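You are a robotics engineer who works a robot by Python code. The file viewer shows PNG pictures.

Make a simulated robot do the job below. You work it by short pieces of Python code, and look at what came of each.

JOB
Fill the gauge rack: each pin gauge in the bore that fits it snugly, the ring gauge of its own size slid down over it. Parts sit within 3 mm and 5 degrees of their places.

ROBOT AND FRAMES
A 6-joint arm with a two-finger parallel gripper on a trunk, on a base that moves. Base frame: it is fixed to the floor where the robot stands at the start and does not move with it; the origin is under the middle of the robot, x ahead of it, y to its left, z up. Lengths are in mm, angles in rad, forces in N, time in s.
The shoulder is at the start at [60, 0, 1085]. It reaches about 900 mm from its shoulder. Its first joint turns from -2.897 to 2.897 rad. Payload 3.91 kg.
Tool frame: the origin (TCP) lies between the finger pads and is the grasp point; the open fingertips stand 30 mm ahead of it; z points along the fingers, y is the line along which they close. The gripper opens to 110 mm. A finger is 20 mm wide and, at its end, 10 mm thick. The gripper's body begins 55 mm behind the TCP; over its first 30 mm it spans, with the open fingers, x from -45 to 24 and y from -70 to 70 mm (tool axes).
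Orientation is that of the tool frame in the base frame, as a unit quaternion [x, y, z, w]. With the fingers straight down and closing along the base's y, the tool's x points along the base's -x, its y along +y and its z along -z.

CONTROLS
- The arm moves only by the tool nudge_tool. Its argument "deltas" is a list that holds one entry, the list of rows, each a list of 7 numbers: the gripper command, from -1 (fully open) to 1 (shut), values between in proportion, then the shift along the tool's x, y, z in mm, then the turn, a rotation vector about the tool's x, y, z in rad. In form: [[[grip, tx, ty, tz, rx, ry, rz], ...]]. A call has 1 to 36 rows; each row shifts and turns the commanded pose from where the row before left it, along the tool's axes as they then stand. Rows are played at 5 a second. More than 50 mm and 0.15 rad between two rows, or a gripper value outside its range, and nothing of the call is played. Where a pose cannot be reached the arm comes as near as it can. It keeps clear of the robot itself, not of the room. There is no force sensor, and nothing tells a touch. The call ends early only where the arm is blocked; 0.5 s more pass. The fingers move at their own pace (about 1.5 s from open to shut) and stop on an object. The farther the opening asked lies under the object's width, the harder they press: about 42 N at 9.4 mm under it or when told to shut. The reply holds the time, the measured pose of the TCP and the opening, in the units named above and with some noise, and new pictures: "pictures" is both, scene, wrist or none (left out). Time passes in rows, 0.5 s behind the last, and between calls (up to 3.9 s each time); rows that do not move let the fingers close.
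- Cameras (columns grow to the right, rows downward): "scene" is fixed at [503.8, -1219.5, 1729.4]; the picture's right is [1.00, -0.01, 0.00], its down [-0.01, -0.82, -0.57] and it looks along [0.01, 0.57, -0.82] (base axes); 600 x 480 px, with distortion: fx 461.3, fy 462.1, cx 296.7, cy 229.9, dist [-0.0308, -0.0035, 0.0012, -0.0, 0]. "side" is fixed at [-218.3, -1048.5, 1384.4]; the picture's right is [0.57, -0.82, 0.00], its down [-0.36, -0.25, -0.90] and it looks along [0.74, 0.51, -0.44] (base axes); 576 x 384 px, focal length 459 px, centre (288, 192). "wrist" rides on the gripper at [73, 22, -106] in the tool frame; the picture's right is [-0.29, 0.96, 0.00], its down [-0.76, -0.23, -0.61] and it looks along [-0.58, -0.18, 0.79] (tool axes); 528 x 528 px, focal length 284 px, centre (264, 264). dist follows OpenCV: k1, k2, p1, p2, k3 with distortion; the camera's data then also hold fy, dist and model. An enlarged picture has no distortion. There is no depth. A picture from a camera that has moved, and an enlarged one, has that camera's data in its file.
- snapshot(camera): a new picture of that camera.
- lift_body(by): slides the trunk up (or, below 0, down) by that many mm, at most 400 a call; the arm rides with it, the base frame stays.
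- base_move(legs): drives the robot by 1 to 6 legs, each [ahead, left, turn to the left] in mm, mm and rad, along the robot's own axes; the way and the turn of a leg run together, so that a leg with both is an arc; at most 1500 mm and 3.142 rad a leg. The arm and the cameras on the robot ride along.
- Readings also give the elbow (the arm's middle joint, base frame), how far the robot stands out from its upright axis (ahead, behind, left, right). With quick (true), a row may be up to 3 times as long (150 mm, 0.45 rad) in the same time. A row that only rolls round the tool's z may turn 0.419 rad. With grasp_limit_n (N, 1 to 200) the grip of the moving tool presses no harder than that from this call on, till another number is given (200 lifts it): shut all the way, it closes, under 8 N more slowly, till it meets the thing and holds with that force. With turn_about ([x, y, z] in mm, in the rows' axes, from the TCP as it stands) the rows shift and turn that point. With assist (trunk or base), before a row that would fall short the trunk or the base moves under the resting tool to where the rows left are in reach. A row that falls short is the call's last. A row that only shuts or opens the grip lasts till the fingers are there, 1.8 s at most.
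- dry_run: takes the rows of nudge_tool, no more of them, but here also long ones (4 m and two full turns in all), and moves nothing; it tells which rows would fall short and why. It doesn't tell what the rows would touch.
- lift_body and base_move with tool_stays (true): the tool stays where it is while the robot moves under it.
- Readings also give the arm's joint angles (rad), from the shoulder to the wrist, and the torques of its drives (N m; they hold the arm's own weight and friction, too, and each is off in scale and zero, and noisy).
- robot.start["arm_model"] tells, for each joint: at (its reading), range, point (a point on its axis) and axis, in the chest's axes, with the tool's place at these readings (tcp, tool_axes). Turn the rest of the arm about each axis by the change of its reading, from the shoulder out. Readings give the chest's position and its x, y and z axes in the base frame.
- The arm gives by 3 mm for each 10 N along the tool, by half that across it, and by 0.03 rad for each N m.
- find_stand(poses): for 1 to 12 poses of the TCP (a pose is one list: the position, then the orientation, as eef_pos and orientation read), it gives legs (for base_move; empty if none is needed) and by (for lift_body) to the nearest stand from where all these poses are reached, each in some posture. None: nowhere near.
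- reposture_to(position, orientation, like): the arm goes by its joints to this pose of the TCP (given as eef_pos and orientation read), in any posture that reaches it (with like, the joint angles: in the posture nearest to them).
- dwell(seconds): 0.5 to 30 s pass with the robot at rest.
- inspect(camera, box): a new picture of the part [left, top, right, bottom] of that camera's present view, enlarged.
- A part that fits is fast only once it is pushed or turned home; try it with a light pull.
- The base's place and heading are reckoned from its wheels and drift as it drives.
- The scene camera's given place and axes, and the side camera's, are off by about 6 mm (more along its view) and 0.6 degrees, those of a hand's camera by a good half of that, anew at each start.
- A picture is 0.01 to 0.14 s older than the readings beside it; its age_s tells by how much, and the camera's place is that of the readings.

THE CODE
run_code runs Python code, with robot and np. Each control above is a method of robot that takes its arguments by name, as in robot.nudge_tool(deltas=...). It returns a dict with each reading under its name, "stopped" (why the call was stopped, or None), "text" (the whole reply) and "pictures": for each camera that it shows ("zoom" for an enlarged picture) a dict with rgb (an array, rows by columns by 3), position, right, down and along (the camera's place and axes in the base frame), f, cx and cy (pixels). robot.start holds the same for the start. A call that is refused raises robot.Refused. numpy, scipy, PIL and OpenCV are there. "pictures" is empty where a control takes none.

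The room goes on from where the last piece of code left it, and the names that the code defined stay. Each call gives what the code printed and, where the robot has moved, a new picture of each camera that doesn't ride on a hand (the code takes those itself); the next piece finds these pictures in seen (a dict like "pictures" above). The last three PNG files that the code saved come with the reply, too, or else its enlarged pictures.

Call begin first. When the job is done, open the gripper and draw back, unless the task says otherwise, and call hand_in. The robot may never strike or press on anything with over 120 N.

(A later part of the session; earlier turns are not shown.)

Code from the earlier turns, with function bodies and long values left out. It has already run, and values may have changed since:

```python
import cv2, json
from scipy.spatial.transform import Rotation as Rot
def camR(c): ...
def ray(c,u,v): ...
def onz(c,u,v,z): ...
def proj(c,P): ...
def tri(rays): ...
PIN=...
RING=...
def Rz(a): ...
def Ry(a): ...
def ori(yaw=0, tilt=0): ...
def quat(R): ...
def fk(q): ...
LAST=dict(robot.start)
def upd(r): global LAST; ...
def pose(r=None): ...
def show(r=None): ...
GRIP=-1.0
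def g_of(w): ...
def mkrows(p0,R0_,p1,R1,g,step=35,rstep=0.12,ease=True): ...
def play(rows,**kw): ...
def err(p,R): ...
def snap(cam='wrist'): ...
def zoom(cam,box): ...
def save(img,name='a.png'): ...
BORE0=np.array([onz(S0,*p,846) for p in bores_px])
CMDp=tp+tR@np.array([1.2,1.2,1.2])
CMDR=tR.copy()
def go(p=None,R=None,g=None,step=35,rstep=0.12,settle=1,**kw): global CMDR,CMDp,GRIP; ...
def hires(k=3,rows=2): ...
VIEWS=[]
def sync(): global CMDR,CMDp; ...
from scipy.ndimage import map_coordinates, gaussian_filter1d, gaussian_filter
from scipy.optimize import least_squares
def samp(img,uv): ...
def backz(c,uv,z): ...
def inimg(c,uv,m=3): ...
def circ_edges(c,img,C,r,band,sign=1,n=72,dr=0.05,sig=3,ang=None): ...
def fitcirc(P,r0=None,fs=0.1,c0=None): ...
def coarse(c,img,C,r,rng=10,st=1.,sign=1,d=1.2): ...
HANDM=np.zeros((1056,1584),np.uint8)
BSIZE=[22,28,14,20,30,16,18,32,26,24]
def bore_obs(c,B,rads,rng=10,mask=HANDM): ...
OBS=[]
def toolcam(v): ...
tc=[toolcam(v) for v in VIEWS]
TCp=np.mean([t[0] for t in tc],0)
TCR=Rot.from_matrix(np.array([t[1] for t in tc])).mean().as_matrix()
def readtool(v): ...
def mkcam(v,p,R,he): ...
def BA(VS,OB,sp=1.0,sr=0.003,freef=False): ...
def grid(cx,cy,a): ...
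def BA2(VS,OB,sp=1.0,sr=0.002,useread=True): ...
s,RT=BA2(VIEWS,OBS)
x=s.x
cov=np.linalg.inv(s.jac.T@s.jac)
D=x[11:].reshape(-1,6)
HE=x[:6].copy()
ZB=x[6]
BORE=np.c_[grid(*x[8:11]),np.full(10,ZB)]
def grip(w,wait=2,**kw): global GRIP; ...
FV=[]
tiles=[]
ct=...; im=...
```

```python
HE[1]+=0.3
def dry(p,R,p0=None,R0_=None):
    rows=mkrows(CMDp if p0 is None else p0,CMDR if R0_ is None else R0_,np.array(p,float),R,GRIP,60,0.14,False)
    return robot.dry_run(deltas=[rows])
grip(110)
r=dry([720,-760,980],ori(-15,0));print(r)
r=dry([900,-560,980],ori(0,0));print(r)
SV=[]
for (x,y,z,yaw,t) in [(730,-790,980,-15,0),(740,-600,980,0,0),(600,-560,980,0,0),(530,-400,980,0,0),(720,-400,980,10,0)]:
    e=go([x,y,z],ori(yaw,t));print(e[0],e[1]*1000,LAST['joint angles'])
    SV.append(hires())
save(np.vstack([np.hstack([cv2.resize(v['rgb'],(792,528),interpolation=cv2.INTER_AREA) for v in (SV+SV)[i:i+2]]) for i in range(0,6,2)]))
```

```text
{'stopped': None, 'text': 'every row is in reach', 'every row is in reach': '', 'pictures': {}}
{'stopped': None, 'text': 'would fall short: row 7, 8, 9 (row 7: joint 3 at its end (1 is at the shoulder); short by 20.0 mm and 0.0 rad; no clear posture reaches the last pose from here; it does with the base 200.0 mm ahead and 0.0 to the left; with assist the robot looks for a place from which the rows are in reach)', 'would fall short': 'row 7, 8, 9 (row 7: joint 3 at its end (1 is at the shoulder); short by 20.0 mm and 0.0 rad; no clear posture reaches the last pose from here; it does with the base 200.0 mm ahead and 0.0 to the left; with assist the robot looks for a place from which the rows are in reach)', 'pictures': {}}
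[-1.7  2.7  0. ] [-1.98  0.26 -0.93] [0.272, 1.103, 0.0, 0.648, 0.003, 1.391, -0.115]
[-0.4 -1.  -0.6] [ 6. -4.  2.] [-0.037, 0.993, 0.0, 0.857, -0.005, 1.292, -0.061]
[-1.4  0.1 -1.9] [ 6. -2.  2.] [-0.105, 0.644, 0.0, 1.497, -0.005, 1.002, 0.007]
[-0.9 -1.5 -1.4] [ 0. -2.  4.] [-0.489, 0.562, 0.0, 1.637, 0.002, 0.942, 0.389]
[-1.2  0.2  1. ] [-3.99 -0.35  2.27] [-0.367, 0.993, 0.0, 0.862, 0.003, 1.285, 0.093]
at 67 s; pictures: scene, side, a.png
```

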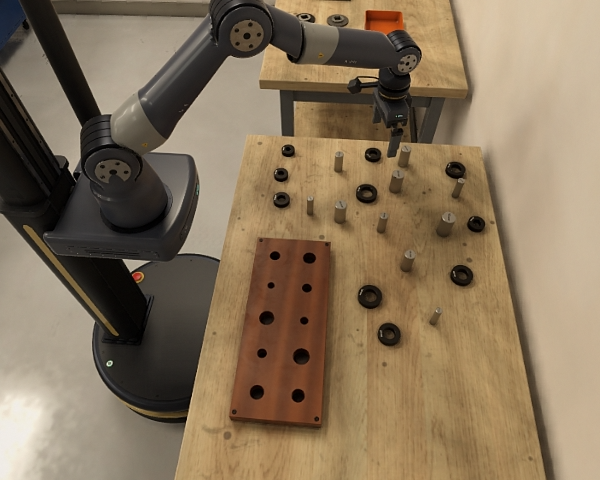

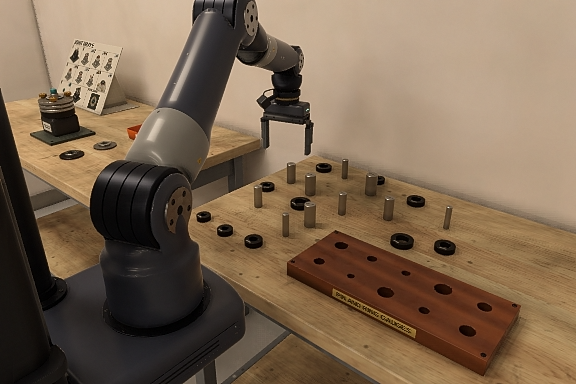

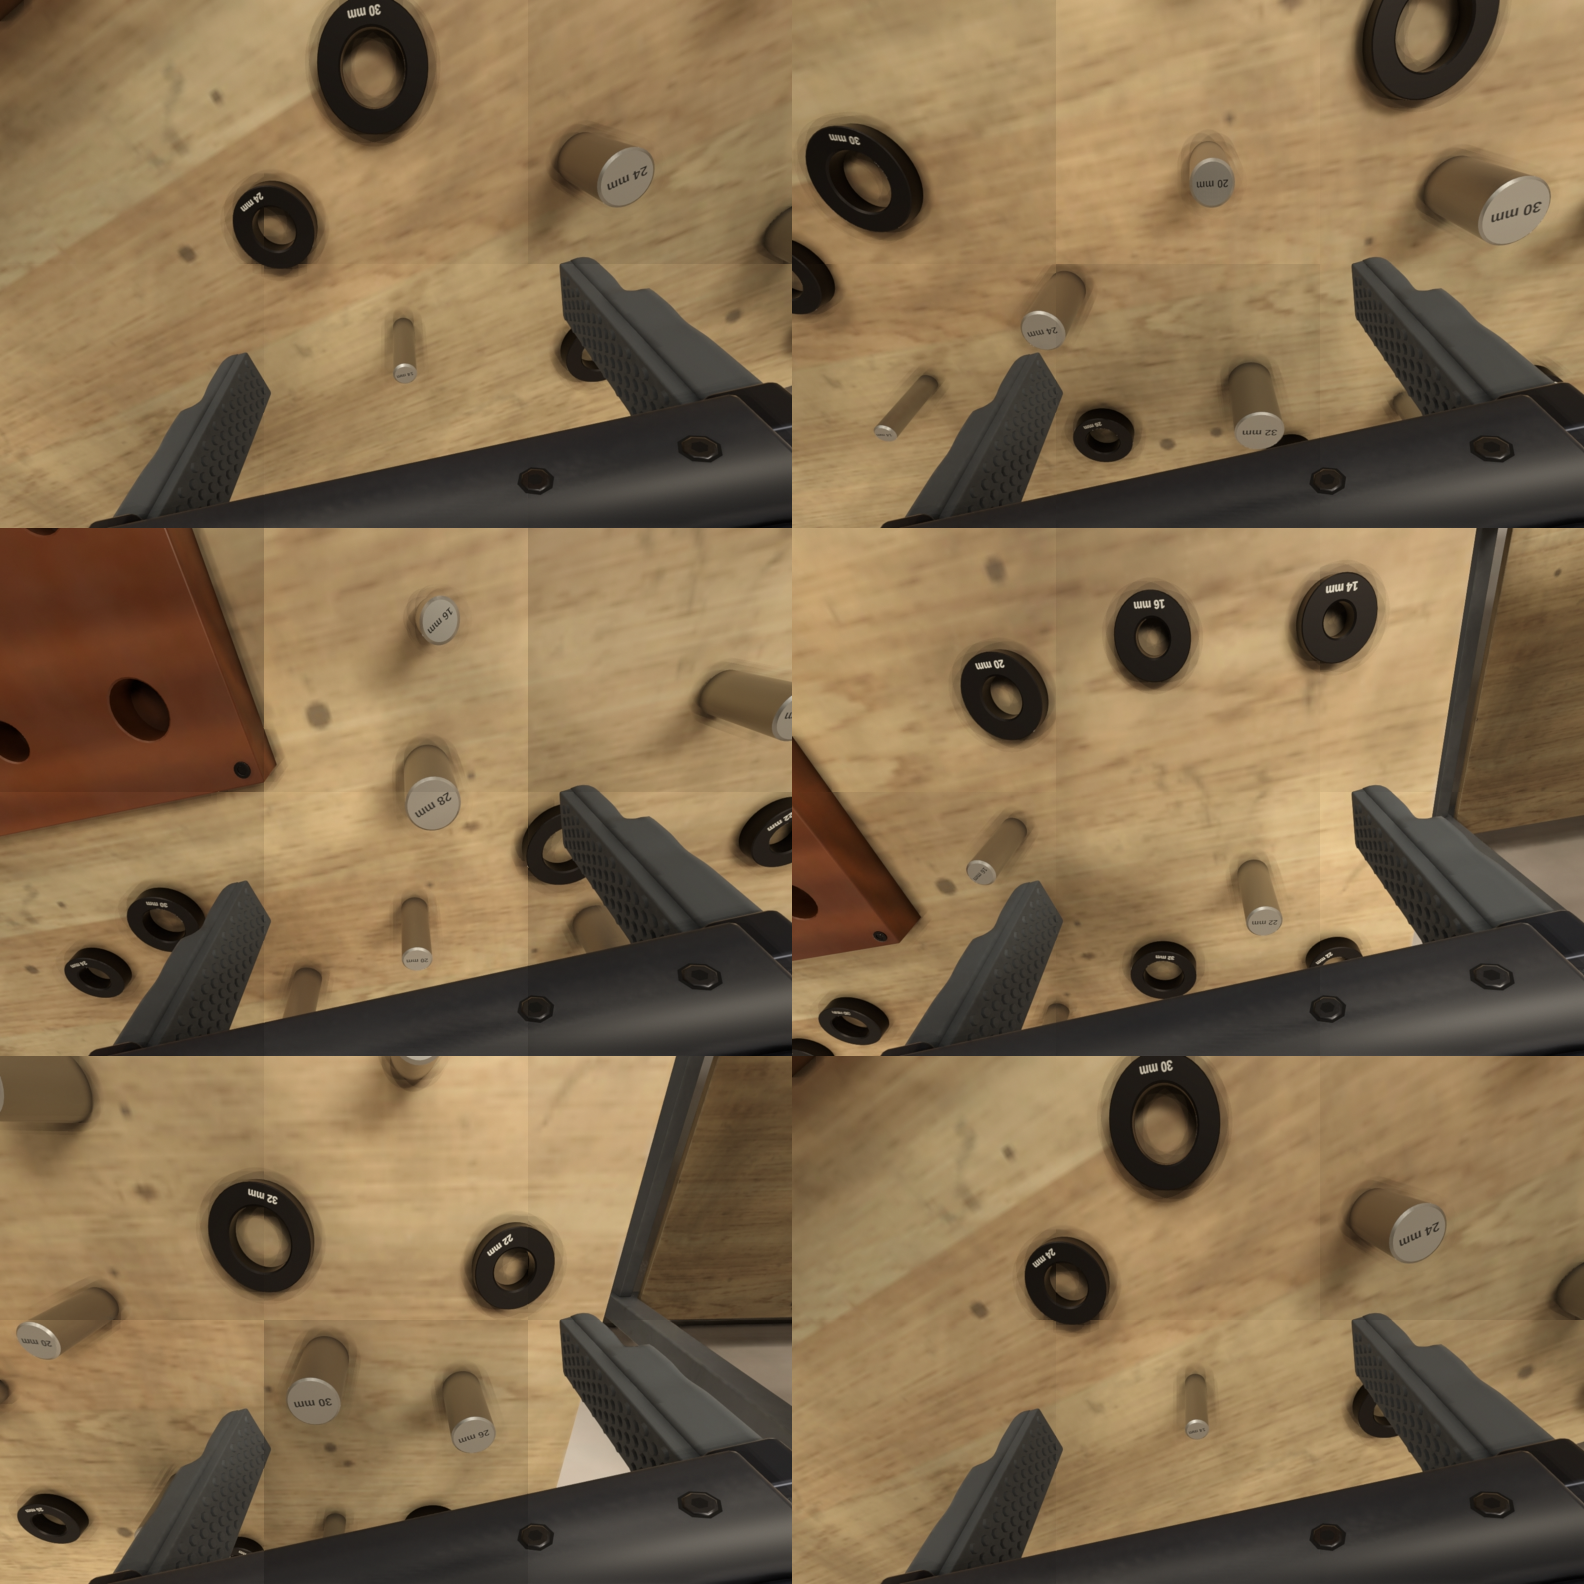

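```python
def calcam(v):
    p,R=readtool(v);p=(p+pose(v['read'])[0])/2
    c=mkcam(v,p,R,HE);c['tool']=(p,R);return c
def rays(c,uv):
    d=np.c_[(uv[:,0]-c['cx'])/c['f'],(uv[:,1]-c['cy'])/c['f'],np.ones(len(uv))]@camR(c).T
    return np.array(c['position'],float),d/np.linalg.norm(d,axis=1)[:,None]
def satimg(c):
    a=gaussian_filter(c['rgb'].astype(float),(1,1,0));return 300*(a[...,0]-a[...,2])/(a[...,0]+a[...,2]+5)
def pintop(c,C,r,rng=14,mask=HANDM,img=None):
    img=satimg(c) if img is None else img
    uv=proj(c,C)[0]
    if ((C-c['position'])@c['along'])<50 or not inimg(c,uv,20): return
    if mask is not None and mask[int(uv[1]),int(uv[0])]: return
    C1,s=coarse(c,img,C,r,rng)
    if s<15: return
    x=np.r_[C1[:2],r]
    for band in (2.0,1.0):
        e,G,th=circ_edges(c,img,[x[0],x[1],C[2]],x[2],band)
        if mask is not None and len(e): e=e[mask[e[:,1].astype(int),e[:,0].astype(int)]==0]
        if len(e)<30: return
        x,res=fitcirc(backz(c,e,C[2]),c0=x,fs=0.2)
    return e,x,np.median(np.abs(res))
SC=[calcam(v) for v in SV]
PO={}
for k,p in PIN.items():
    for j,c in enumerate(SC):
        o=pintop(c,np.array([p[0]-5,p[1]+8,882.]),k/2-.3)
        if o: PO.setdefault(k,[]).append((j,o));print(k,j,o[1]*[1,1,2],round(o[2],2))
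    if len(PO.get(k,[]))>1:
        print('   tri',tri([ray(SC[j],*proj(SC[j],[o[1][0],o[1][1],882])[0]) for j,o in PO[k]]))
c=SC[0];uv=proj(c,[[760,-690,850],[668,-760,830]])
a=c['rgb'][200:480,1060:1360];b=c['rgb'][0:300,600:900]
save(np.hstack([cv2.resize(a,(750,700),interpolation=cv2.INTER_CUBIC),cv2.resize((255*(b/255.)**.5).astype(np.uint8),(700,700),interpolation=cv2.INTER_CUBIC)]))
```

```text
22 3 [ 617.88 -379.74   21.31] 0.15
26 4 [ 792.45 -365.63   25.31] 0.1
30 1 [ 759.4  -455.92   29.17] 0.1
30 4 [ 759.28 -451.39   29.31] 0.1
   tri (array([ 761.81, -452.81,  877.04]), [np.float64(0.20342518128979092), np.float64(0.20342518128959827)])
16 2 [ 539.96 -525.5    14.79] 0.1
16 3 [ 539.63 -521.31   15.5 ] 0.06
   tri (array([ 540.84, -524.9 ,  877.23]), [np.float64(0.7050565102485304), np.float64(0.7050565102483709)])
28 2 [ 610.93 -545.84   27.  ] 0.1
20 1 [ 708.59 -581.28   19.19] 0.1
20 2 [ 707.09 -580.15   19.54] 0.14
20 4 [ 708.66 -576.86   19.57] 0.1
   tri (array([ 709.84, -580.96,  878.08]), [np.float64(0.6118355453626838), np.float64(0.5148386445696936), np.float64(0.38944307711204246)])
32 1 [ 855.35 -589.99   31.64] 0.09
24 0 [ 751.03 -690.08   23.18] 0.06
24 1 [ 751.56 -686.08   23.43] 0.05
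   tri (array([ 753.21, -688.52,  877.3 ]), [np.float64(0.2334055178893049), np.float64(0.2334055178894777)])
14 0 [ 787.37 -821.95   13.49] 0.09
14 1 [ 788.02 -819.     13.97] 0.17
   tri (array([ 789.86, -823.21,  878.32]), [np.float64(0.27148794691439765), np.float64(0.27148794691439154)])
at 67 s; pictures: a.png
```

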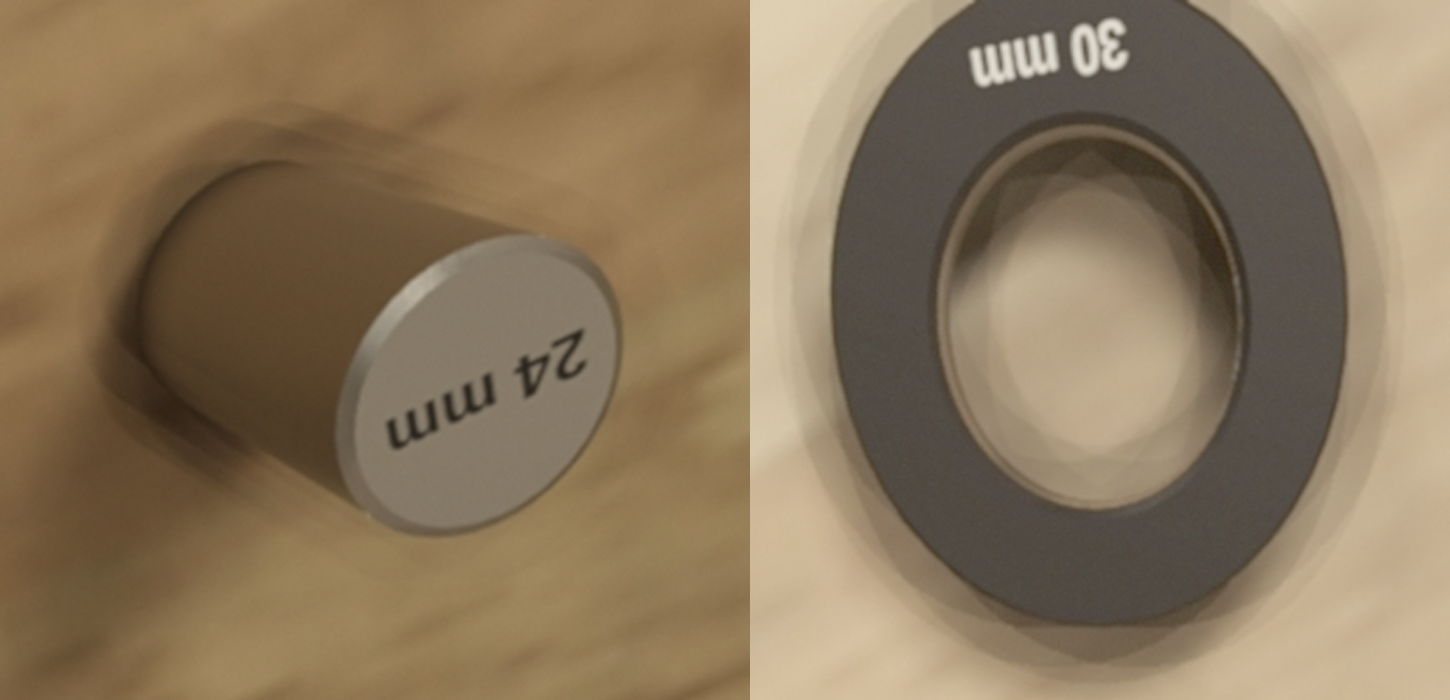

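```python
def rect(c,x0,x1,y0,y1,z,s=0.5):
    X,Y=np.meshgrid(np.arange(x0,x1,s),np.arange(y0,y1,s))
    uv=proj(c,np.c_[X.ravel(),Y.ravel(),np.full(X.size,z)]).reshape(*X.shape,2)
    return samp(c['rgb'][...,1].astype(float),uv),uv
def sweep(c1,c2,box):
    out=[]
    for z in np.arange(810,828,.5):
        a,_=rect(c1,*box,z);b,_=rect(c2,*box,z)
        a=gaussian_filter(a,1.5)-gaussian_filter(a,8);b=gaussian_filter(b,1.5)-gaussian_filter(b,8)
        out.append(((a*b).sum()/np.sqrt((a*a).sum()*(b*b).sum()),z))
    return max(out)
print(sweep(SC[0],SC[1],(700,740,-760,-710)),sweep(SC[1],SC[2],(665,695,-680,-610)),sweep(SC[2],SC[3],(570,610,-510,-440)),sweep(SC[1],SC[4],(680,740,-560,-510)))
def silh(c,C,ax,prof,n=90):
    # outline (convex hull) of a solid of revolution; returns points and outward normals in the picture
    ax=np.array(ax,float);a=np.cross(ax,[0,1,0.]) if abs(ax[1])<.9 else np.cross(ax,[1,0,0.]);a/=np.linalg.norm(a);b=np.cross(ax,a)
    th=np.linspace(0,2*np.pi,180,endpoint=False)
    P=np.vstack([C+h*ax+r*(np.outer(np.cos(th),a)+np.outer(np.sin(th),b)) for h,r in prof])
    uv=proj(c,P);H=uv[cv2.convexHull(uv.astype(np.float32),returnPoints=False)[:,0]]
    H=np.vstack([H,H[:1]]);L=np.r_[0,np.cumsum(np.hypot(*np.diff(H,axis=0).T))]
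    f=lambda s:np.c_[np.interp(s%L[-1],L,H[:,0]),np.interp(s%L[-1],L,H[:,1])]
    s=np.linspace(0,L[-1],n,endpoint=False);p=f(s);t=f(s+2)-f(s-2);t/=np.linalg.norm(t,axis=1)[:,None]
    nn=np.c_[t[:,1],-t[:,0]];nn*=np.sign(((p-p.mean(0))*nn).sum(1))[:,None]
    return p,nn
def nedges(c,img,p,nn,band,sign=1,sig=1.2,mask=None):
    s=np.arange(-band,band+.01,.25);uv=p[:,None]+nn[:,None]*s[None,:,None]
    G=gaussian_filter1d(samp(img,uv),sig*4,axis=1,order=1,mode='nearest')*4
    G=np.abs(G) if sign==0 else G*sign
    k=G.argmax(1);ii=np.arange(len(p));e=uv[ii,k];ok=(k>1)&(k<len(s)-2)&inimg(c,uv).all(1)
    if mask is not None:
        q=np.clip(e,0,np.array(mask.shape[::-1])-1).astype(int);ok&=mask[q[:,1],q[:,0]]==0
    return e[ok],G[ii,k][ok]
def silres(c,e,C,ax,prof):
    o,d=rays(c,e);ax=np.array(ax,float);w=o-C;h0=w@ax;dh=d@ax
    wp=w-h0*ax;dp=d-np.outer(dh,ax)
    hs=np.array([p[0] for p in prof],float);rs=np.array([p[1] for p in prof],float)
    tc=-(dp@wp)/(dp*dp).sum(1);hc=np.clip(h0+tc*dh,hs.min(),hs.max())
    H=np.c_[np.tile(hs,(len(e),1)),hc];T=(H-h0)/dh[:,None]
    D=np.linalg.norm(wp+T[...,None]*dp[:,None],axis=2)-np.interp(H,hs,rs)
    return D.min(1)
def rprof(Ro,h,ch=0.6): return [(0,Ro-ch),(ch,Ro),(h-ch,Ro),(h,Ro-ch)]
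UP=np.array([0,0,1.])
def ringfit(c,xy,Ro,z0,h,rng=14,mask=HANDM,freeR=True):
    C=np.array([xy[0],xy[1],z0+h/2]);uv=proj(c,C)[0]
    if ((C-c['position'])@c['along'])<50 or not inimg(c,uv,20): return
    if mask is not None and mask[int(uv[1]),int(uv[0])]: return
    img=np.minimum(c['rgb'][...,0].astype(float),110)
    C1,s=coarse(c,img,C,Ro,rng,d=4)
    x=np.r_[C1[:2],Ro]
    for bandmm in (5,2,1):
        px=c['f']/np.linalg.norm(C-c['position'])
        p,nn=silh(c,np.r_[x[:2],z0],UP,rprof(x[2],h));e,G=nedges(c,img,p,nn,bandmm*px,mask=mask)
        e=e[G>4]
        if len(e)<45: return
        s=least_squares(lambda y:np.r_[silres(c,e,np.r_[y[:2],z0],UP,rprof(y[2],h)),0 if freeR else (y[2]-Ro)*5],x,loss='cauchy',f_scale=bandmm/5);x=s.x
    return e,x,np.median(np.abs(s.fun))
RO={}
for k,p in RING.items():
    for j,c in enumerate(SC):
        o=ringfit(c,[p[0]-5,p[1]+6],(k*1.3+19)/2,819,15)
        if o: RO.setdefault(k,[]).append((j,o));print(k,j,o[1]*[1,1,2],round(o[2],2),len(o[0]))
```

```text
(np.float64(0.9387856584901265), np.float64(819.5)) (np.float64(0.9248906027066008), np.float64(821.5)) (np.float64(0.6252733773528268), np.float64(820.0)) (np.float64(0.8004463798034958), np.float64(819.0))
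14 3 [ 487.98 -311.02   35.59] 0.05 83
16 3 [ 468.52 -399.46   37.76] 0.04 89
20 3 [ 469.9  -484.6    41.49] 0.08 90
22 4 [ 718.22 -334.65   43.33] 0.1 86
32 3 [ 687.48 -469.24   52.77] 0.16 73
32 4 [ 686.23 -470.04   53.44] 0.06 90
26 1 [ 874.78 -715.06   46.69] 0.15 90
26 4 [ 875.18 -714.11   45.87] 0.21 90
30 1 [ 662.41 -762.52   51.07] 0.11 88
30 2 [ 663.44 -762.91   50.54] 0.07 61
24 0 [ 692.67 -850.41   45.36] 0.08 89
24 2 [ 694.31 -851.04   44.43] 0.19 90
at 67 s; pictures: none, as the robot has not moved
```

```python
ZT=819.7
for k in RO:
    for j,(e,x,_) in RO[k]:
        s=least_squares(lambda y:silres(SC[j],e,np.r_[y[:2],ZT],UP,rprof(y[2],y[3])),np.r_[x,15],loss='cauchy',f_scale=.15)
        v=np.r_[x[:2],ZT]-SC[j]['position']
        print(k,j,s.x*[1,1,2,1]-[0,0,k,0],np.median(np.abs(s.fun)).round(3),'view angle',np.degrees(np.arctan2(np.hypot(*v[:2]),-v[2])).round())
# bore depth overlay
c=calcam(VIEWS[3]);i=7
im=(255*(c['rgb']/255.)**.5).astype(np.uint8);uv0=proj(c,BORE[i])[0].astype(int)
im=cv2.resize(im[uv0[1]-110:uv0[1]+110,uv0[0]-110:uv0[0]+110],None,fx=4,fy=4,interpolation=cv2.INTER_CUBIC)
th=np.linspace(0,2*np.pi,40)
for dz,col in ((0,(0,255,0)),(19,(255,0,0)),(24,(0,255,255)),(29,(255,255,0))):
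    uv=(proj(c,BORE[i]+np.c_[16.2*np.cos(th),16.2*np.sin(th),-dz+0*th])-uv0+110)*4
    for q in uv: cv2.circle(im,tuple(q.astype(int)),2,col,-1)
c=SC[1];C=np.array([761.8,-452.8,ZT]);uv0=proj(c,C+[0,0,30])[0].astype(int)
im2=cv2.resize(c['rgb'][uv0[1]-147:uv0[1]+147,uv0[0]-147:uv0[0]+147],(880,880),interpolation=cv2.INTER_CUBIC)
p,nn=silh(c,C,UP,[(0,14),(1,15),(58,15),(59,14)],60)
for q in (p-uv0+147)*880/294: cv2.circle(im2,tuple(q.astype(int)),2,(0,255,0),-1)
save(np.hstack([im,im2]))
```

```text
14 3 [ 488.01 -311.     21.87   13.72] 0.041 view angle 15.0
16 3 [ 468.65 -399.79   22.4    10.09] 0.034 view angle 5.0
20 3 [ 469.95 -484.76   22.05   13.26] 0.031 view angle 22.0
22 4 [ 718.43 -334.54   21.94   12.97] 0.042 view angle 19.0
32 3 [ 687.37 -469.32   21.5    13.73] 0.045 view angle 43.0
32 4 [ 686.26 -470.1    21.75   13.7 ] 0.037 view angle 18.0
26 1 [ 874.75 -715.03   21.44   13.86] 0.042 view angle 43.0
26 4 [ 874.96 -713.89   20.7    14.11] 0.056 view angle 56.0
30 1 [ 662.46 -762.51   21.62   13.87] 0.031 view angle 35.0
30 2 [ 663.66 -762.69   21.57   13.9 ] 0.046 view angle 45.0
24 0 [ 692.7  -850.52   21.79   13.43] 0.034 view angle 20.0
24 2 [ 694.19 -850.77   21.17   14.15] 0.037 view angle 53.0
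at 67 s; pictures: a.png
```

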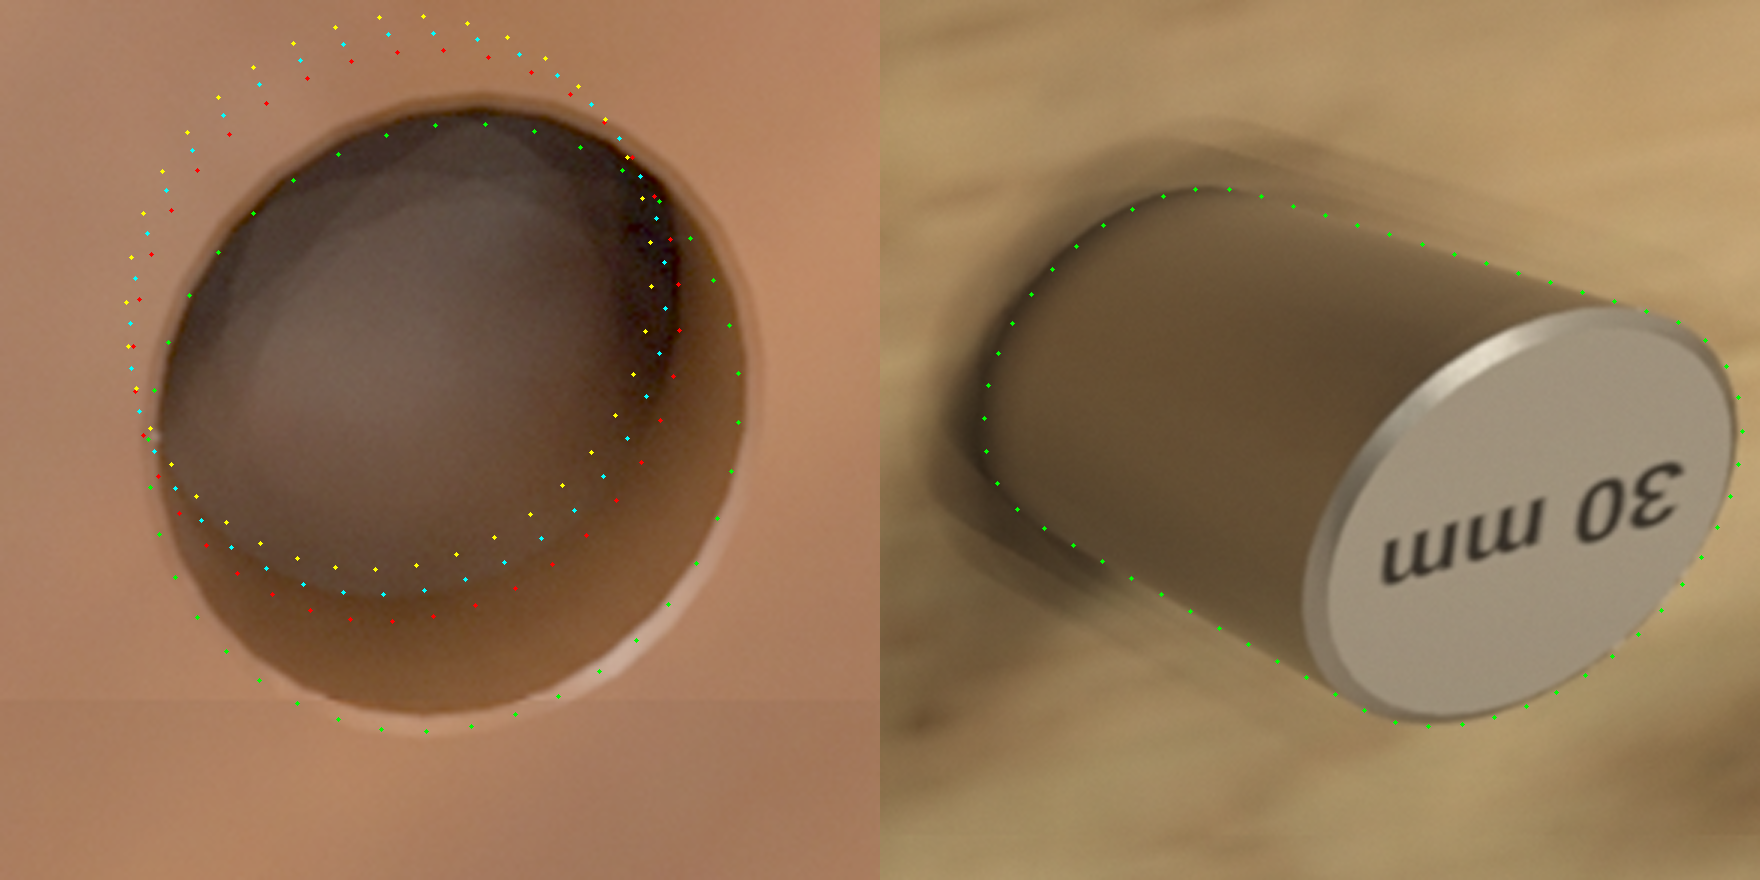

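```python
PL=58.7;ZPT=877.5;ZR=ZB+0.9
PIN={22:(620,-380),26:(794.5,-365),30:(761.8,-452.8),18:(915,-474),16:(540.8,-524.9),28:(612,-546),20:(709.8,-581),32:(858.5,-590),24:(753.2,-688.5),14:(789.9,-823.2)}
RING={14:(488,-311),16:(468.6,-399.6),20:(470,-484.8),22:(718.4,-334.5),32:(686.5,-470),28:(927,-392),18:(942,-572),26:(874.8,-715),30:(662.5,-762.5),24:(692.7,-850.5)}
def toolc(c): return mkcam(c,np.zeros(3),np.eye(3),HE)
def box(xr,yr,zr): return np.array([[x,y,z] for x in xr for y in yr for z in zr],float)
C3=dict(f=284.07*3,cx=792.,cy=792.)
def handmask(c,o,extra=(),dil=5):
    ct=toolc(c);m=np.zeros(c['rgb'].shape[:2],np.uint8)
    parts=[]
    for sy in (1,-1):
        parts+=[box((-10,10),(sy*o/2,sy*(o/2+10.5)),(10,30)),box((-11,11),(sy*o/2,sy*(o/2+18)),(-55,15))]
    for P in list(parts)+list(extra):
        cv2.fillConvexPoly(m,cv2.convexHull(proj(ct,P).astype(np.float32)).astype(np.int32),1)
    B=np.array([(170,1056),(190,1035),(1460,785),(1545,760),(1584,780),(1584,1600),(170,1600)],float)
    B=(B-792)/C3['f']*c['f']+[c['cx'],c['cy']];cv2.fillPoly(m,[B.astype(np.int32)],1)
    return cv2.dilate(m,np.ones((2*dil+1,2*dil+1),np.uint8))
def wz(P,size,c0=None):
    # enlarged hand-camera picture round a point of the base frame; size in mm
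    p,R=pose();c=mkcam(dict(f=284.07,cx=264,cy=264),p,R,HE);uv=proj(c,P)[0]
    h=float(np.clip(size/2*284/((P-c['position'])@c['along']),44,264));uv=np.clip(uv,h,528-h)
    Z=dict(zoom('wrist',[uv[0]-h,uv[1]-h,uv[0]+h,uv[1]+h]));Z['read']={a:b for a,b in LAST.items() if a!='pictures'};Z['cmd']=(CMDp.copy(),CMDR.copy())
    return calcam(Z)
def dots(im,uv,col=(0,255,0),r=1):
    for q in uv: cv2.circle(im,(int(q[0]),int(q[1])),r,col,-1)
def seepin(k,xy,z=None,rng=8,size=75):
    z=ZPT if z is None else z
    c=wz(np.r_[xy[:2],z],size);m=handmask(c,LAST['opening'])
    o=pintop(c,np.r_[xy[:2],z],k/2,rng,mask=m);im=c['rgb'].copy()
    if o is None: save(im,'fail.png');raise RuntimeError('pin not seen')
    dots(im,o[0]);return o[1],o[2],c,im
def cmdfor(c,ptrue):
    # commanded position that brings the TCP to ptrue, judged from the view c
    return c['cmd'][0]+ptrue-c['tool'][0]
k=28;Rg=ori(-6,0)
go([612,-546,965],Rg,g=g_of(k+24));grip(k+24)
go([612,-546,925]);x,q,c,im1=seepin(k,PIN[k]);print(x,q,c['tool'][0]-CMDp)
go(cmdfor(c,np.r_[x[:2],ZPT+5]),step=15);x,q,c,im2=seepin(k,x);print(x,q,c['tool'][0],c['tool'][1].T@(np.r_[x[:2],ZPT]-c['tool'][0]))
save(np.hstack([im1,im2]));show()
```

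```text
[ 611.65 -545.81   13.76] 0.05575568546059806 [ 2.35 -0.97 -0.59]
[ 612.28 -545.79   13.8 ] 0.07578845179019744 [ 611.59 -546.42  883.5 ] [-0.63  0.71  6.  ]
t 71.6 pos [611.6, -546.6, 883.2] q [0.054, 0.999, -0.001, -0.001] open 52.2 J [-0.131, 0.85, 0.0, 1.497, 0.0, 0.792, 0.134] T [0.05, -11.73, -0.09, -4.83, 0.03, -0.27, 0.04] chest [80.3, -552.5, 1084.4] base [82.4, -553.0, -0.104]
at 72 s; pictures: scene, side, a.png
```

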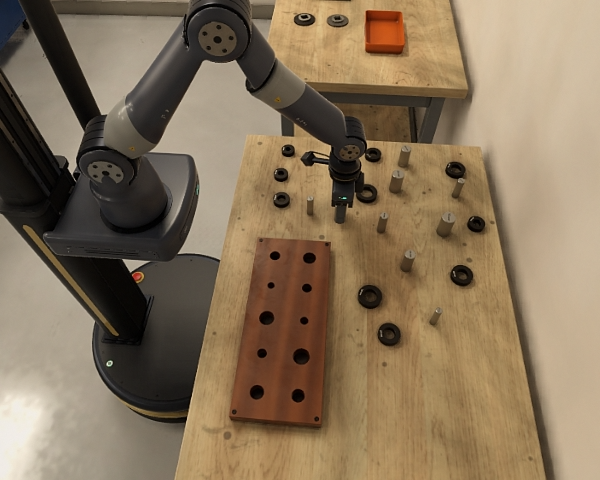

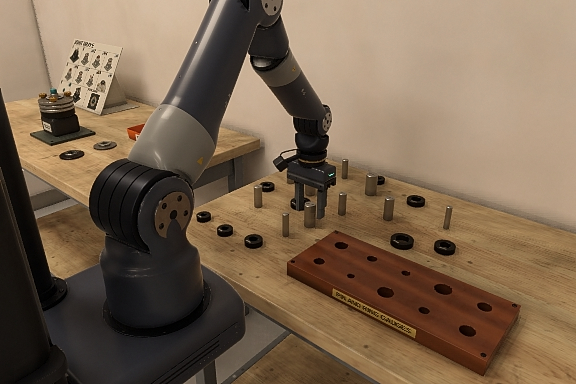

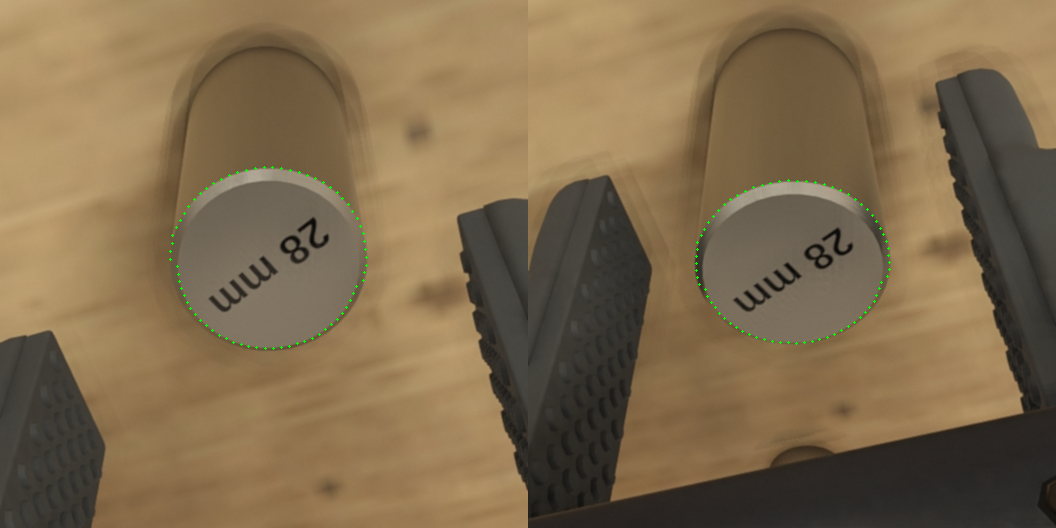

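```python
go(cmdfor(c,np.r_[x[:2],ZPT+5]))
print(grip(None,wait=3,grasp_limit_n=30));show()
c=wz(np.r_[x[:2],ZPT],75);im1=c['rgb']
go(CMDp+[0,0,25],step=12);go(CMDp+[0,0,60]);show()
go([BORE[1][0],BORE[1][1],965]);go([BORE[1][0],BORE[1][1],ZR+PL+4+12]);show()
H=hires();save(H['rgb'],'h.png')
c=wz(pose()[0]+[0,0,-25],90);save(np.hstack([im1,c['rgb']]))
```

```text
27.6
t 74.0 pos [611.1, -544.9, 883.5] q [0.053, 0.999, -0.001, -0.001] open 27.6 J [-0.133, 0.853, 0.0, 1.496, -0.002, 0.792, 0.136] T [-0.34, -11.17, -0.17, -5.7, 0.16, -0.78, 0.13] chest [80.1, -552.6, 1084.4] base [82.4, -553.0, -0.104]
t 76.1 pos [612.6, -543.4, 968.5] q [0.052, 0.999, -0.001, 0.001] open 27.6 J [-0.133, 0.691, 0.0, 1.463, -0.002, 0.984, 0.136] T [-0.04, -11.18, -0.11, -7.2, -0.04, -0.11, 0.09] chest [80.3, -552.5, 1084.4] base [82.4, -553.0, -0.104]
t 79.2 pos [534.4, -674.6, 926.9] q [0.052, 0.999, -0.001, 0.002] open 27.6 J [0.182, 0.651, 0.0, 1.71, 0.0, 0.777, -0.178] T [-0.28, -10.43, 0.06, -5.58, -0.01, -0.04, 0.09] chest [80.2, -552.9, 1084.4] base [82.4, -553.0, -0.104]
at 79 s; pictures: scene, side, h.png, a.png
```

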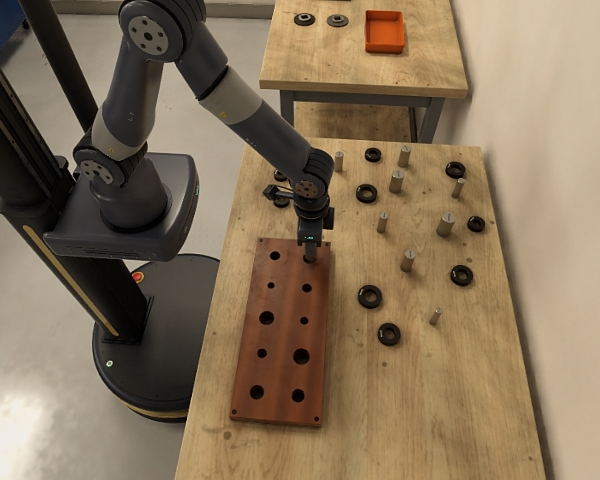

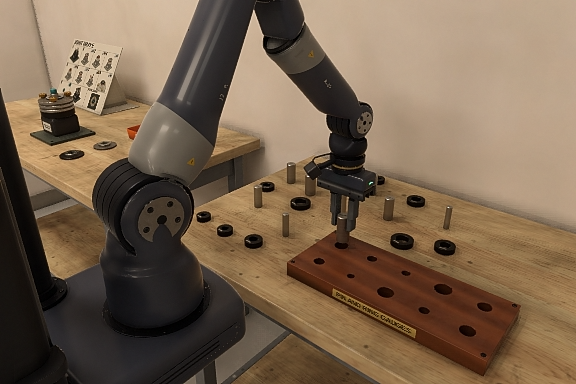

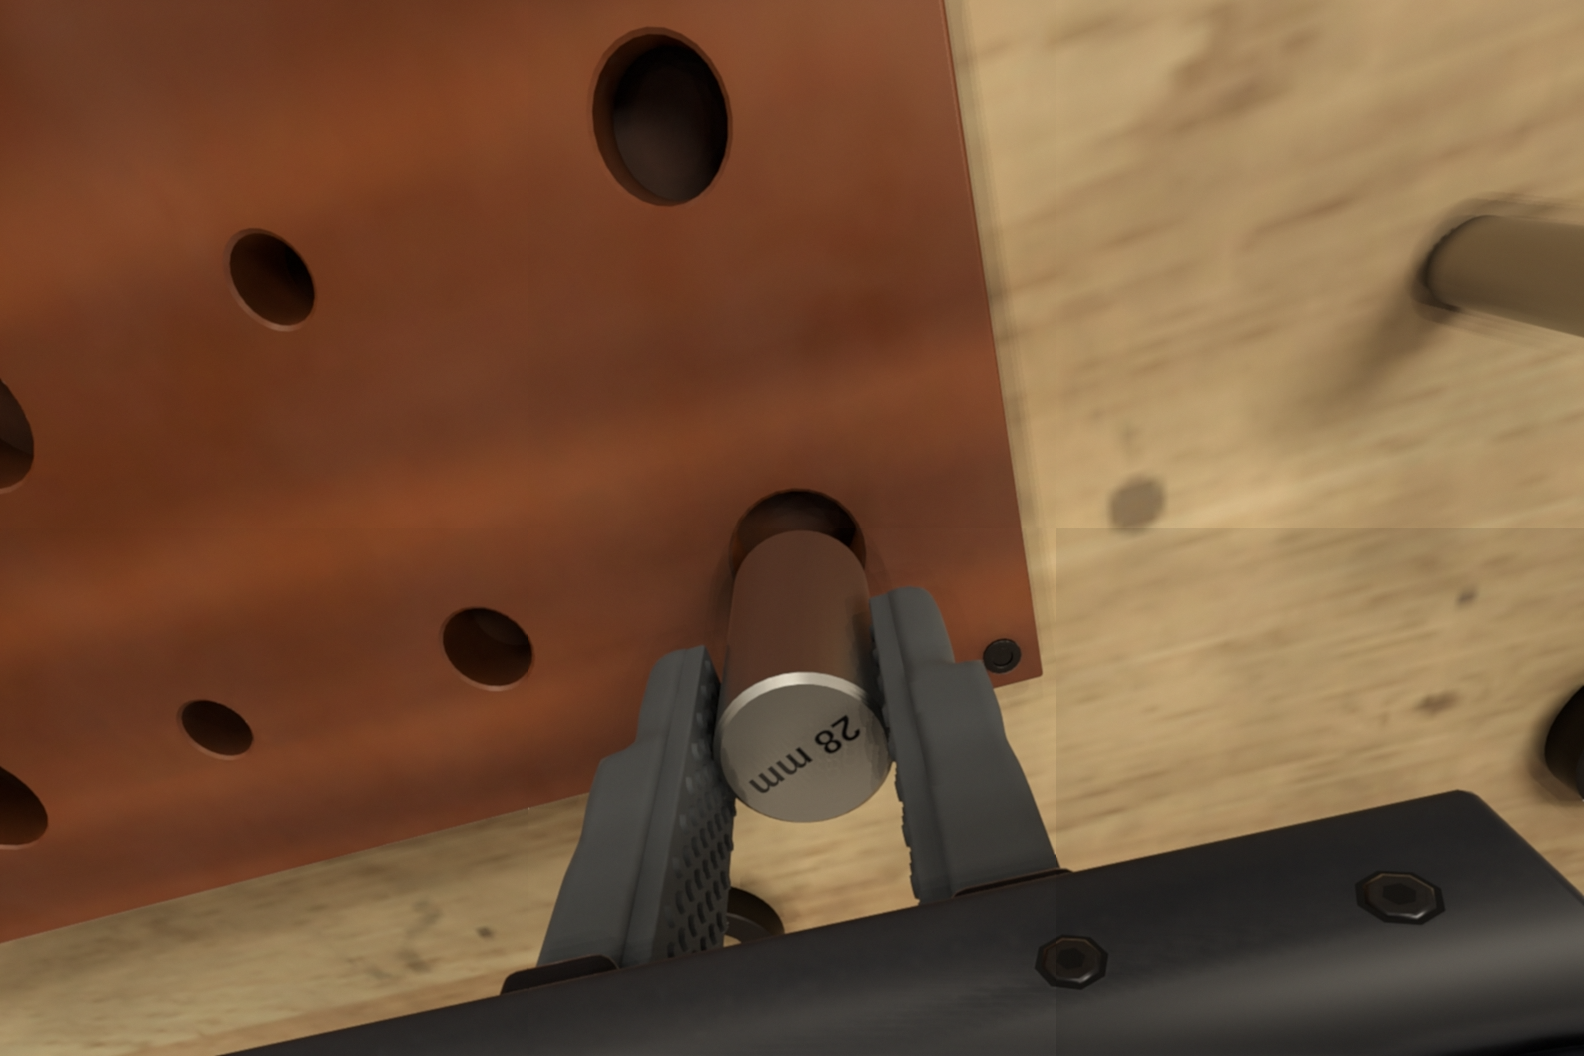

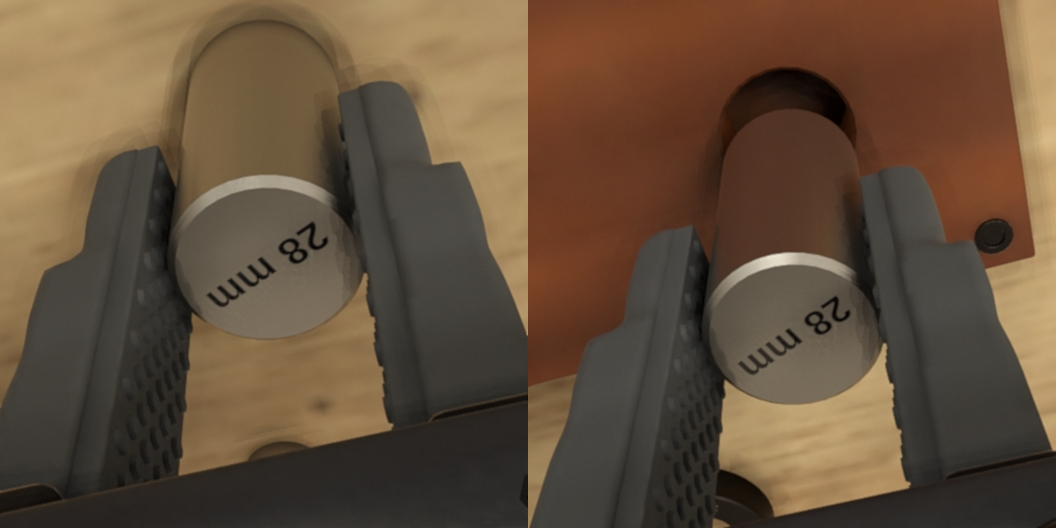

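```python
CH=1.2;PL=59.0
BIDX={s:i for i,s in enumerate(BSIZE)}
FILLED={}   # bore index -> 'pin' / 'ring'
def frame(ax):
    a=np.array([1.,0,0]);a=a-ax*(a@ax);a/=np.linalg.norm(a);return a,np.cross(ax,a)
def circ3(c,C,ax,r,th):
    a,b=frame(ax);U=np.outer(np.cos(th),a)+np.outer(np.sin(th),b)
    p=proj(c,C+r*U);t=proj(c,C+r*(U+0.01*np.cross(ax,U)))-p;t/=np.linalg.norm(t,axis=1)[:,None]
    nn=np.c_[t[:,1],-t[:,0]];nn*=np.sign(((p-proj(c,C))*nn).sum(1))[:,None]
    v=np.array(c['position'])-C;v=v-ax*(v@ax);v/=np.linalg.norm(v)
    return p,nn,U@v
def cres(c,e,C,ax,r):
    o,d=rays(c,e);t=((C-o)@ax)/(d@ax);return np.linalg.norm(o+t[:,None]*d-C,axis=1)-r
TH=np.linspace(0,2*np.pi,120,endpoint=False)
def gray(c): return c['rgb'].astype(float)@[.3,.4,.3]
def fitheld(c,k,T0,up0,o,dbg=None,sz=0.7):
    # pin in the tool frame: T = centre of the top chamfer's lower edge, up = its axis
    ct=toolc(c);m=handmask(c,o,dil=3);G=gray(c);Bl=c['rgb'][...,2].astype(float);S=satimg(c);Rd=c['rgb'][...,0].astype(float)
    a,b=frame(up0);r=k/2;x=np.zeros(5)
    def par(x):
        u=up0+x[3]*a+x[4]*b;u/=np.linalg.norm(u);T=T0+x[:3];return T,u,T-u*(PL-2*CH)
    px=c['f']/150.
    for band in (2.5,1.2,0.6):
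        T,u,Bc=par(x)
        p,nn,w=circ3(ct,T,u,r,TH)
        e1,g1=nedges(ct,Bl,p[w>.45],nn[w>.45],band*px,-1,mask=m)
        e2,g2=nedges(ct,S,p[w<-.5],nn[w<-.5],band*px,1,mask=m)
        p,nn,w=circ3(ct,Bc,u,r,TH)
        e3,g3=nedges(ct,G,p[w>.25],nn[w>.25],band*px,-1,mask=m)
        e1=e1[g1>2];e2=e2[g2>4];e3=e3[g3>1.0]
        def f(x):
            T,u,Bc=par(x)
            return np.r_[cres(ct,e1,T,u,r)/.15,cres(ct,e2,T,u,r-.1)/.3,cres(ct,e3,Bc,u,r)/.15,(x[:3]@up0)/sz*3,x[3:]/0.02]
        s=least_squares(f,x,loss='cauchy',f_scale=max(1,band*1.5),x_scale=[1,1,1,.02,.02]);x=s.x
    T,u,Bc=par(x)
    if dbg is not None:
        for e in (e1,e2,e3): dots(dbg,e,(0,255,0))
        for C in (T,Bc): dots(dbg,circ3(ct,C,u,r,TH[::4])[0],(255,0,255))
    return T,u,Bc-u*CH,(len(e1),len(e2),len(e3),round(float(np.median(np.abs(s.fun))),2))
def cylpts(C,ax,r,h0,h1):
    a,b=frame(np.array(ax,float));U=np.outer(np.cos(TH[::5]),a)+np.outer(np.sin(TH[::5]),b)
    return np.vstack([C+r*U+h*np.array(ax) for h in (h0,h1)])
PINTOP={}  # bore index -> measured centre of the top chamfer's lower edge
def locate(v,mask,dbg=None,own=None):
    c0=calcam(v);p0,R0_=c0['tool'];Rd=v['rgb'][...,0].astype(float);S=satimg(v) if FILLED else None
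    mask=mask.copy();mt=mask.copy()
    for i,kind in FILLED.items():
        for P in [cylpts(BORE[i],UP,BSIZE[i]/2+2,0,39)]+([cylpts(BORE[i],UP,BSIZE[i]/2+13,0,16)] if kind=='ring' else []):
            if ((P-c0['position'])@c0['along']).min()>20: cv2.fillConvexPoly(mask,cv2.convexHull(proj(c0,P).astype(np.float32)).astype(np.int32),1)
    x=np.zeros(6)
    def cam(x): return mkcam(v,p0+x[:3],Rot.from_rotvec(x[3:]).as_matrix()@R0_,HE)
    for band in (3.0,1.2,0.6):
        c=cam(x);F=[]
        for i in range(10):
            if i in FILLED:
                if i not in PINTOP: continue
                C=PINTOP[i];r=BSIZE[i]/2
            else: C=BORE[i];r=BSIZE[i]/2+.17
            d=(C-c['position'])@c['along']
            if d<60 or np.linalg.norm(C[:2]-p0[:2])>190: continue
            p,nn,w=circ3(c,C,UP,r,TH[::2]);px=c['f']/np.linalg.norm(C-c['position'])
            if i in FILLED:
                kk=w>.3;e,g=nedges(c,v['rgb'][...,2].astype(float),p[kk],nn[kk],band*px,-1,mask=mt);e=e[g>2]
                kk=w<-.3;e2,g=nedges(c,S,p[kk],nn[kk],band*px,1,mask=mt);e2=e2[g>4]
                if len(e)>=10: F.append((i,e,C,r,.15))
                vv=C-c['position']
                if len(e2)>=10 and np.hypot(*vv[:2])<-vv[2]*1.0: F.append((i,e2,C,r-.1,.3))
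                continue
            vv=C-c['position'];kk=w*np.hypot(*vv[:2])/-vv[2]<0.8
            e,g=nedges(c,Rd,p[kk],nn[kk],band*px,1,mask=mask);e=e[g>2.5]
            if len(e)>=12: F.append((i,e,C,r,.1))
        def f(x):
            c=cam(x);return np.concatenate([cres(c,e,C,UP,r)/sg for i,e,C,r,sg in F]+[3*x[:3]/1.0,3*x[3:]/0.0015])
        def rho(z):
            n=len(z)-6;fs=max(1,band*2)**2;o=np.empty((3,len(z)));t=1+z/fs
            o[0]=fs*np.log(t);o[1]=1/t;o[2]=-1/(fs*t*t);o[0,n:]=z[n:];o[1,n:]=1;o[2,n:]=0;return o
        s=least_squares(f,x,loss=rho,x_scale=[1,1,1,.003,.003,.003]);x=s.x
    c=cam(x);c['tool']=(p0+x[:3],Rot.from_rotvec(x[3:]).as_matrix()@R0_)
    c['info']=([(i,len(e)) for i,e,*_ in F],round(float(np.median(np.abs(s.fun))),2),x[:3].round(2).tolist(),(x[3:]*1000).round(1).tolist())
    if dbg is not None:
        for i,e,*_ in F: dots(dbg,e,(0,255,255))
    return c
HELD=dict(k=28,T=np.array([-.5,0,6.]),up=np.array([0,0,-1.]))
def measure_pin(v=None,verbose=True):
    v=hires() if v is None else v;k=HELD['k'];o=LAST['opening'];dbg=v['rgb'].copy()
    T,u,Bt,info=fitheld(v,k,HELD['T'],HELD['up'],o,dbg)
    m=handmask(v,o,[cylpts(Bt,u,k/2+.3,0,PL)],dil=4)
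    c=locate(v,m,dbg);p,R=c['tool'];Bw=p+R@Bt;uw=R@u
    d=Bw-np.r_[BORE[BIDX[k]][:2],ZR]
    if verbose: print('held T',T,'tilt mrad',(u-HELD['up'])*1000,info,'| loc',c['info'],'\n   bottom-bore',d,'lean mrad',uw[:2]*1000,'tool-cmd',p-CMDp)
    return dict(c=c,T=T,u=u,Bt=Bt,d=d,uw=uw,dbg=dbg,info=info)
M=measure_pin(H);save(M['dbg'][0:900,150:1100])
```

```text
held T [-0.98 -0.28  6.01] tilt mrad [-3.97 -2.68  0.01] (29, 34, 50, 0.16) | loc ([(0, 60), (1, 23), (2, 60), (3, 60), (5, 47)], 0.37, [0.84, -0.65, -0.41], [1.2, 0.0, -0.2]) 
   bottom-bore [ 2.97 -0.53 12.06] lean mrad [ 0.12 -2.41] tool-cmd [ 2.01 -0.29  1.16]
at 79 s; pictures: a.png
```

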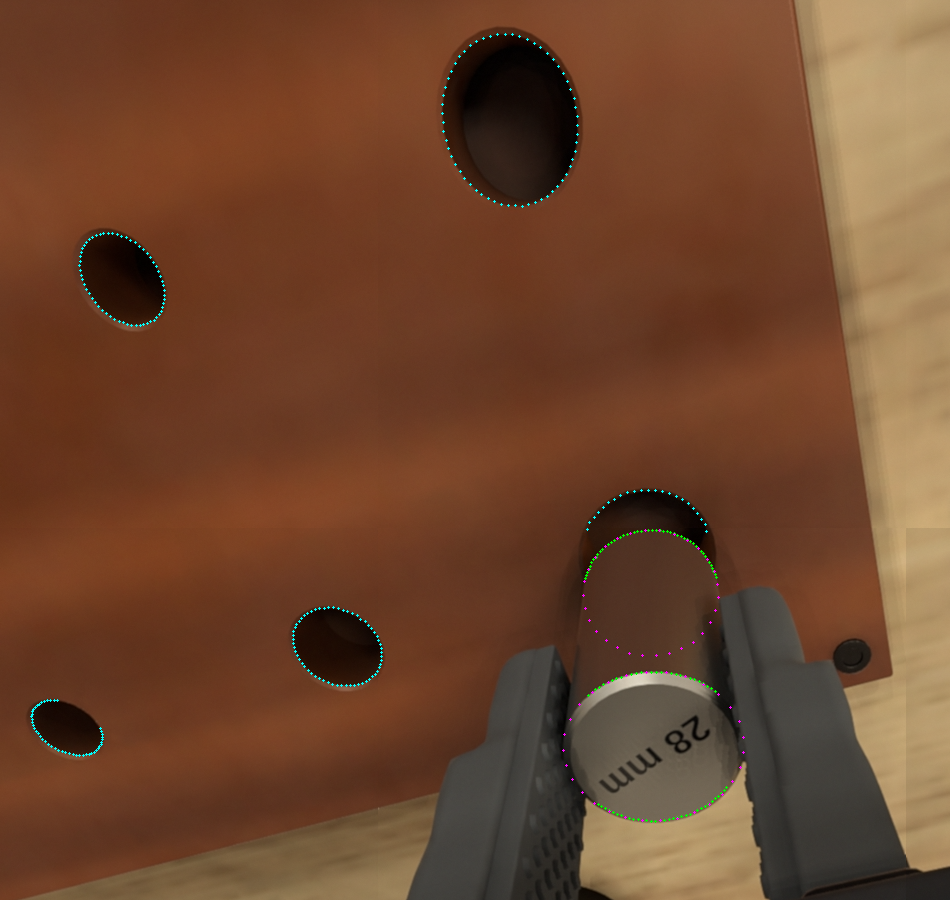

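```python
HELD['T']=M['T']
def align_pin(M,h,tol=0.35,n=5,gain=1.0):
    for it in range(n):
        d=M['d']-[0,0,h]
        if it>0 and np.hypot(*d[:2])<tol and abs(d[2])<1.5: break
        go(CMDp-d*(1.0 if it==0 else gain),step=10);M=measure_pin()
    return M
M=align_pin(M,4);save(M['dbg'][350:900,550:1100]);show()
```

```text
held T [-0.93 -0.27  5.92] tilt mrad [-4.44 -2.84  0.01] (29, 34, 50, 0.17) | loc ([(0, 60), (1, 17), (2, 60), (3, 60), (5, 46)], 0.45, [0.64, -0.84, 0.01], [0.5, -0.0, -0.7]) 
   bottom-bore [-0.19 -0.74  3.87] lean mrad [ 0.09 -3.04] tool-cmd [ 1.86 -1.08  0.94]
held T [-0.94 -0.27  5.94] tilt mrad [-4.35 -2.87  0.01] (29, 34, 50, 0.18) | loc ([(0, 60), (1, 19), (2, 60), (3, 60), (5, 46)], 0.48, [-0.7, -0.22, -0.43], [0.3, -0.2, -3.0]) 
   bottom-bore [ 0.51 -0.65  3.58] lean mrad [ 0.46 -3.26] tool-cmd [ 2.38 -1.74  0.54]
held T [-0.94 -0.28  5.94] tilt mrad [-4.19 -2.71  0.01] (30, 34, 50, 0.19) | loc ([(0, 60), (1, 19), (2, 60), (3, 60), (5, 46)], 0.48, [0.11, -0.95, -0.06], [0.9, -0.5, -1.3]) 
   bottom-bore [ 0.32 -0.53  4.06] lean mrad [ 1.67 -2.32] tool-cmd [ 2.78 -2.21  0.6 ]
held T [-0.94 -0.28  5.95] tilt mrad [-4.15 -3.18  0.01] (29, 34, 50, 0.17) | loc ([(0, 60), (1, 15), (2, 60), (3, 60), (5, 46)], 0.47, [-0.02, -0.61, -0.32], [0.8, 0.3, -2.2]) 
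   bottom-bore [0.05 0.76 3.8 ] lean mrad [-0.9  -3.43] tool-cmd [ 2.67 -1.52  0.41]
held T [-0.95 -0.27  5.94] tilt mrad [-4.28 -3.37  0.01] (30, 34, 50, 0.18) | loc ([(0, 60), (1, 15), (2, 60), (3, 60), (5, 46)], 0.44, [-0.01, -0.56, -0.35], [0.7, 0.3, -2.2]) 
   bottom-bore [-0.    0.69  3.82] lean mrad [-0.74 -3.77] tool-cmd [ 2.67 -0.85  0.22]
t 81.7 pos [532.2, -673.5, 918.5] q [0.052, 0.999, -0.001, 0.002] open 27.6 J [0.182, 0.663, 0.0, 1.724, 0.0, 0.749, -0.178] T [-0.16, -10.08, -0.18, -5.61, -0.02, -0.17, 0.11] chest [80.2, -552.9, 1084.4] base [82.4, -553.0, -0.104]
at 82 s; pictures: scene, side, a.png
```

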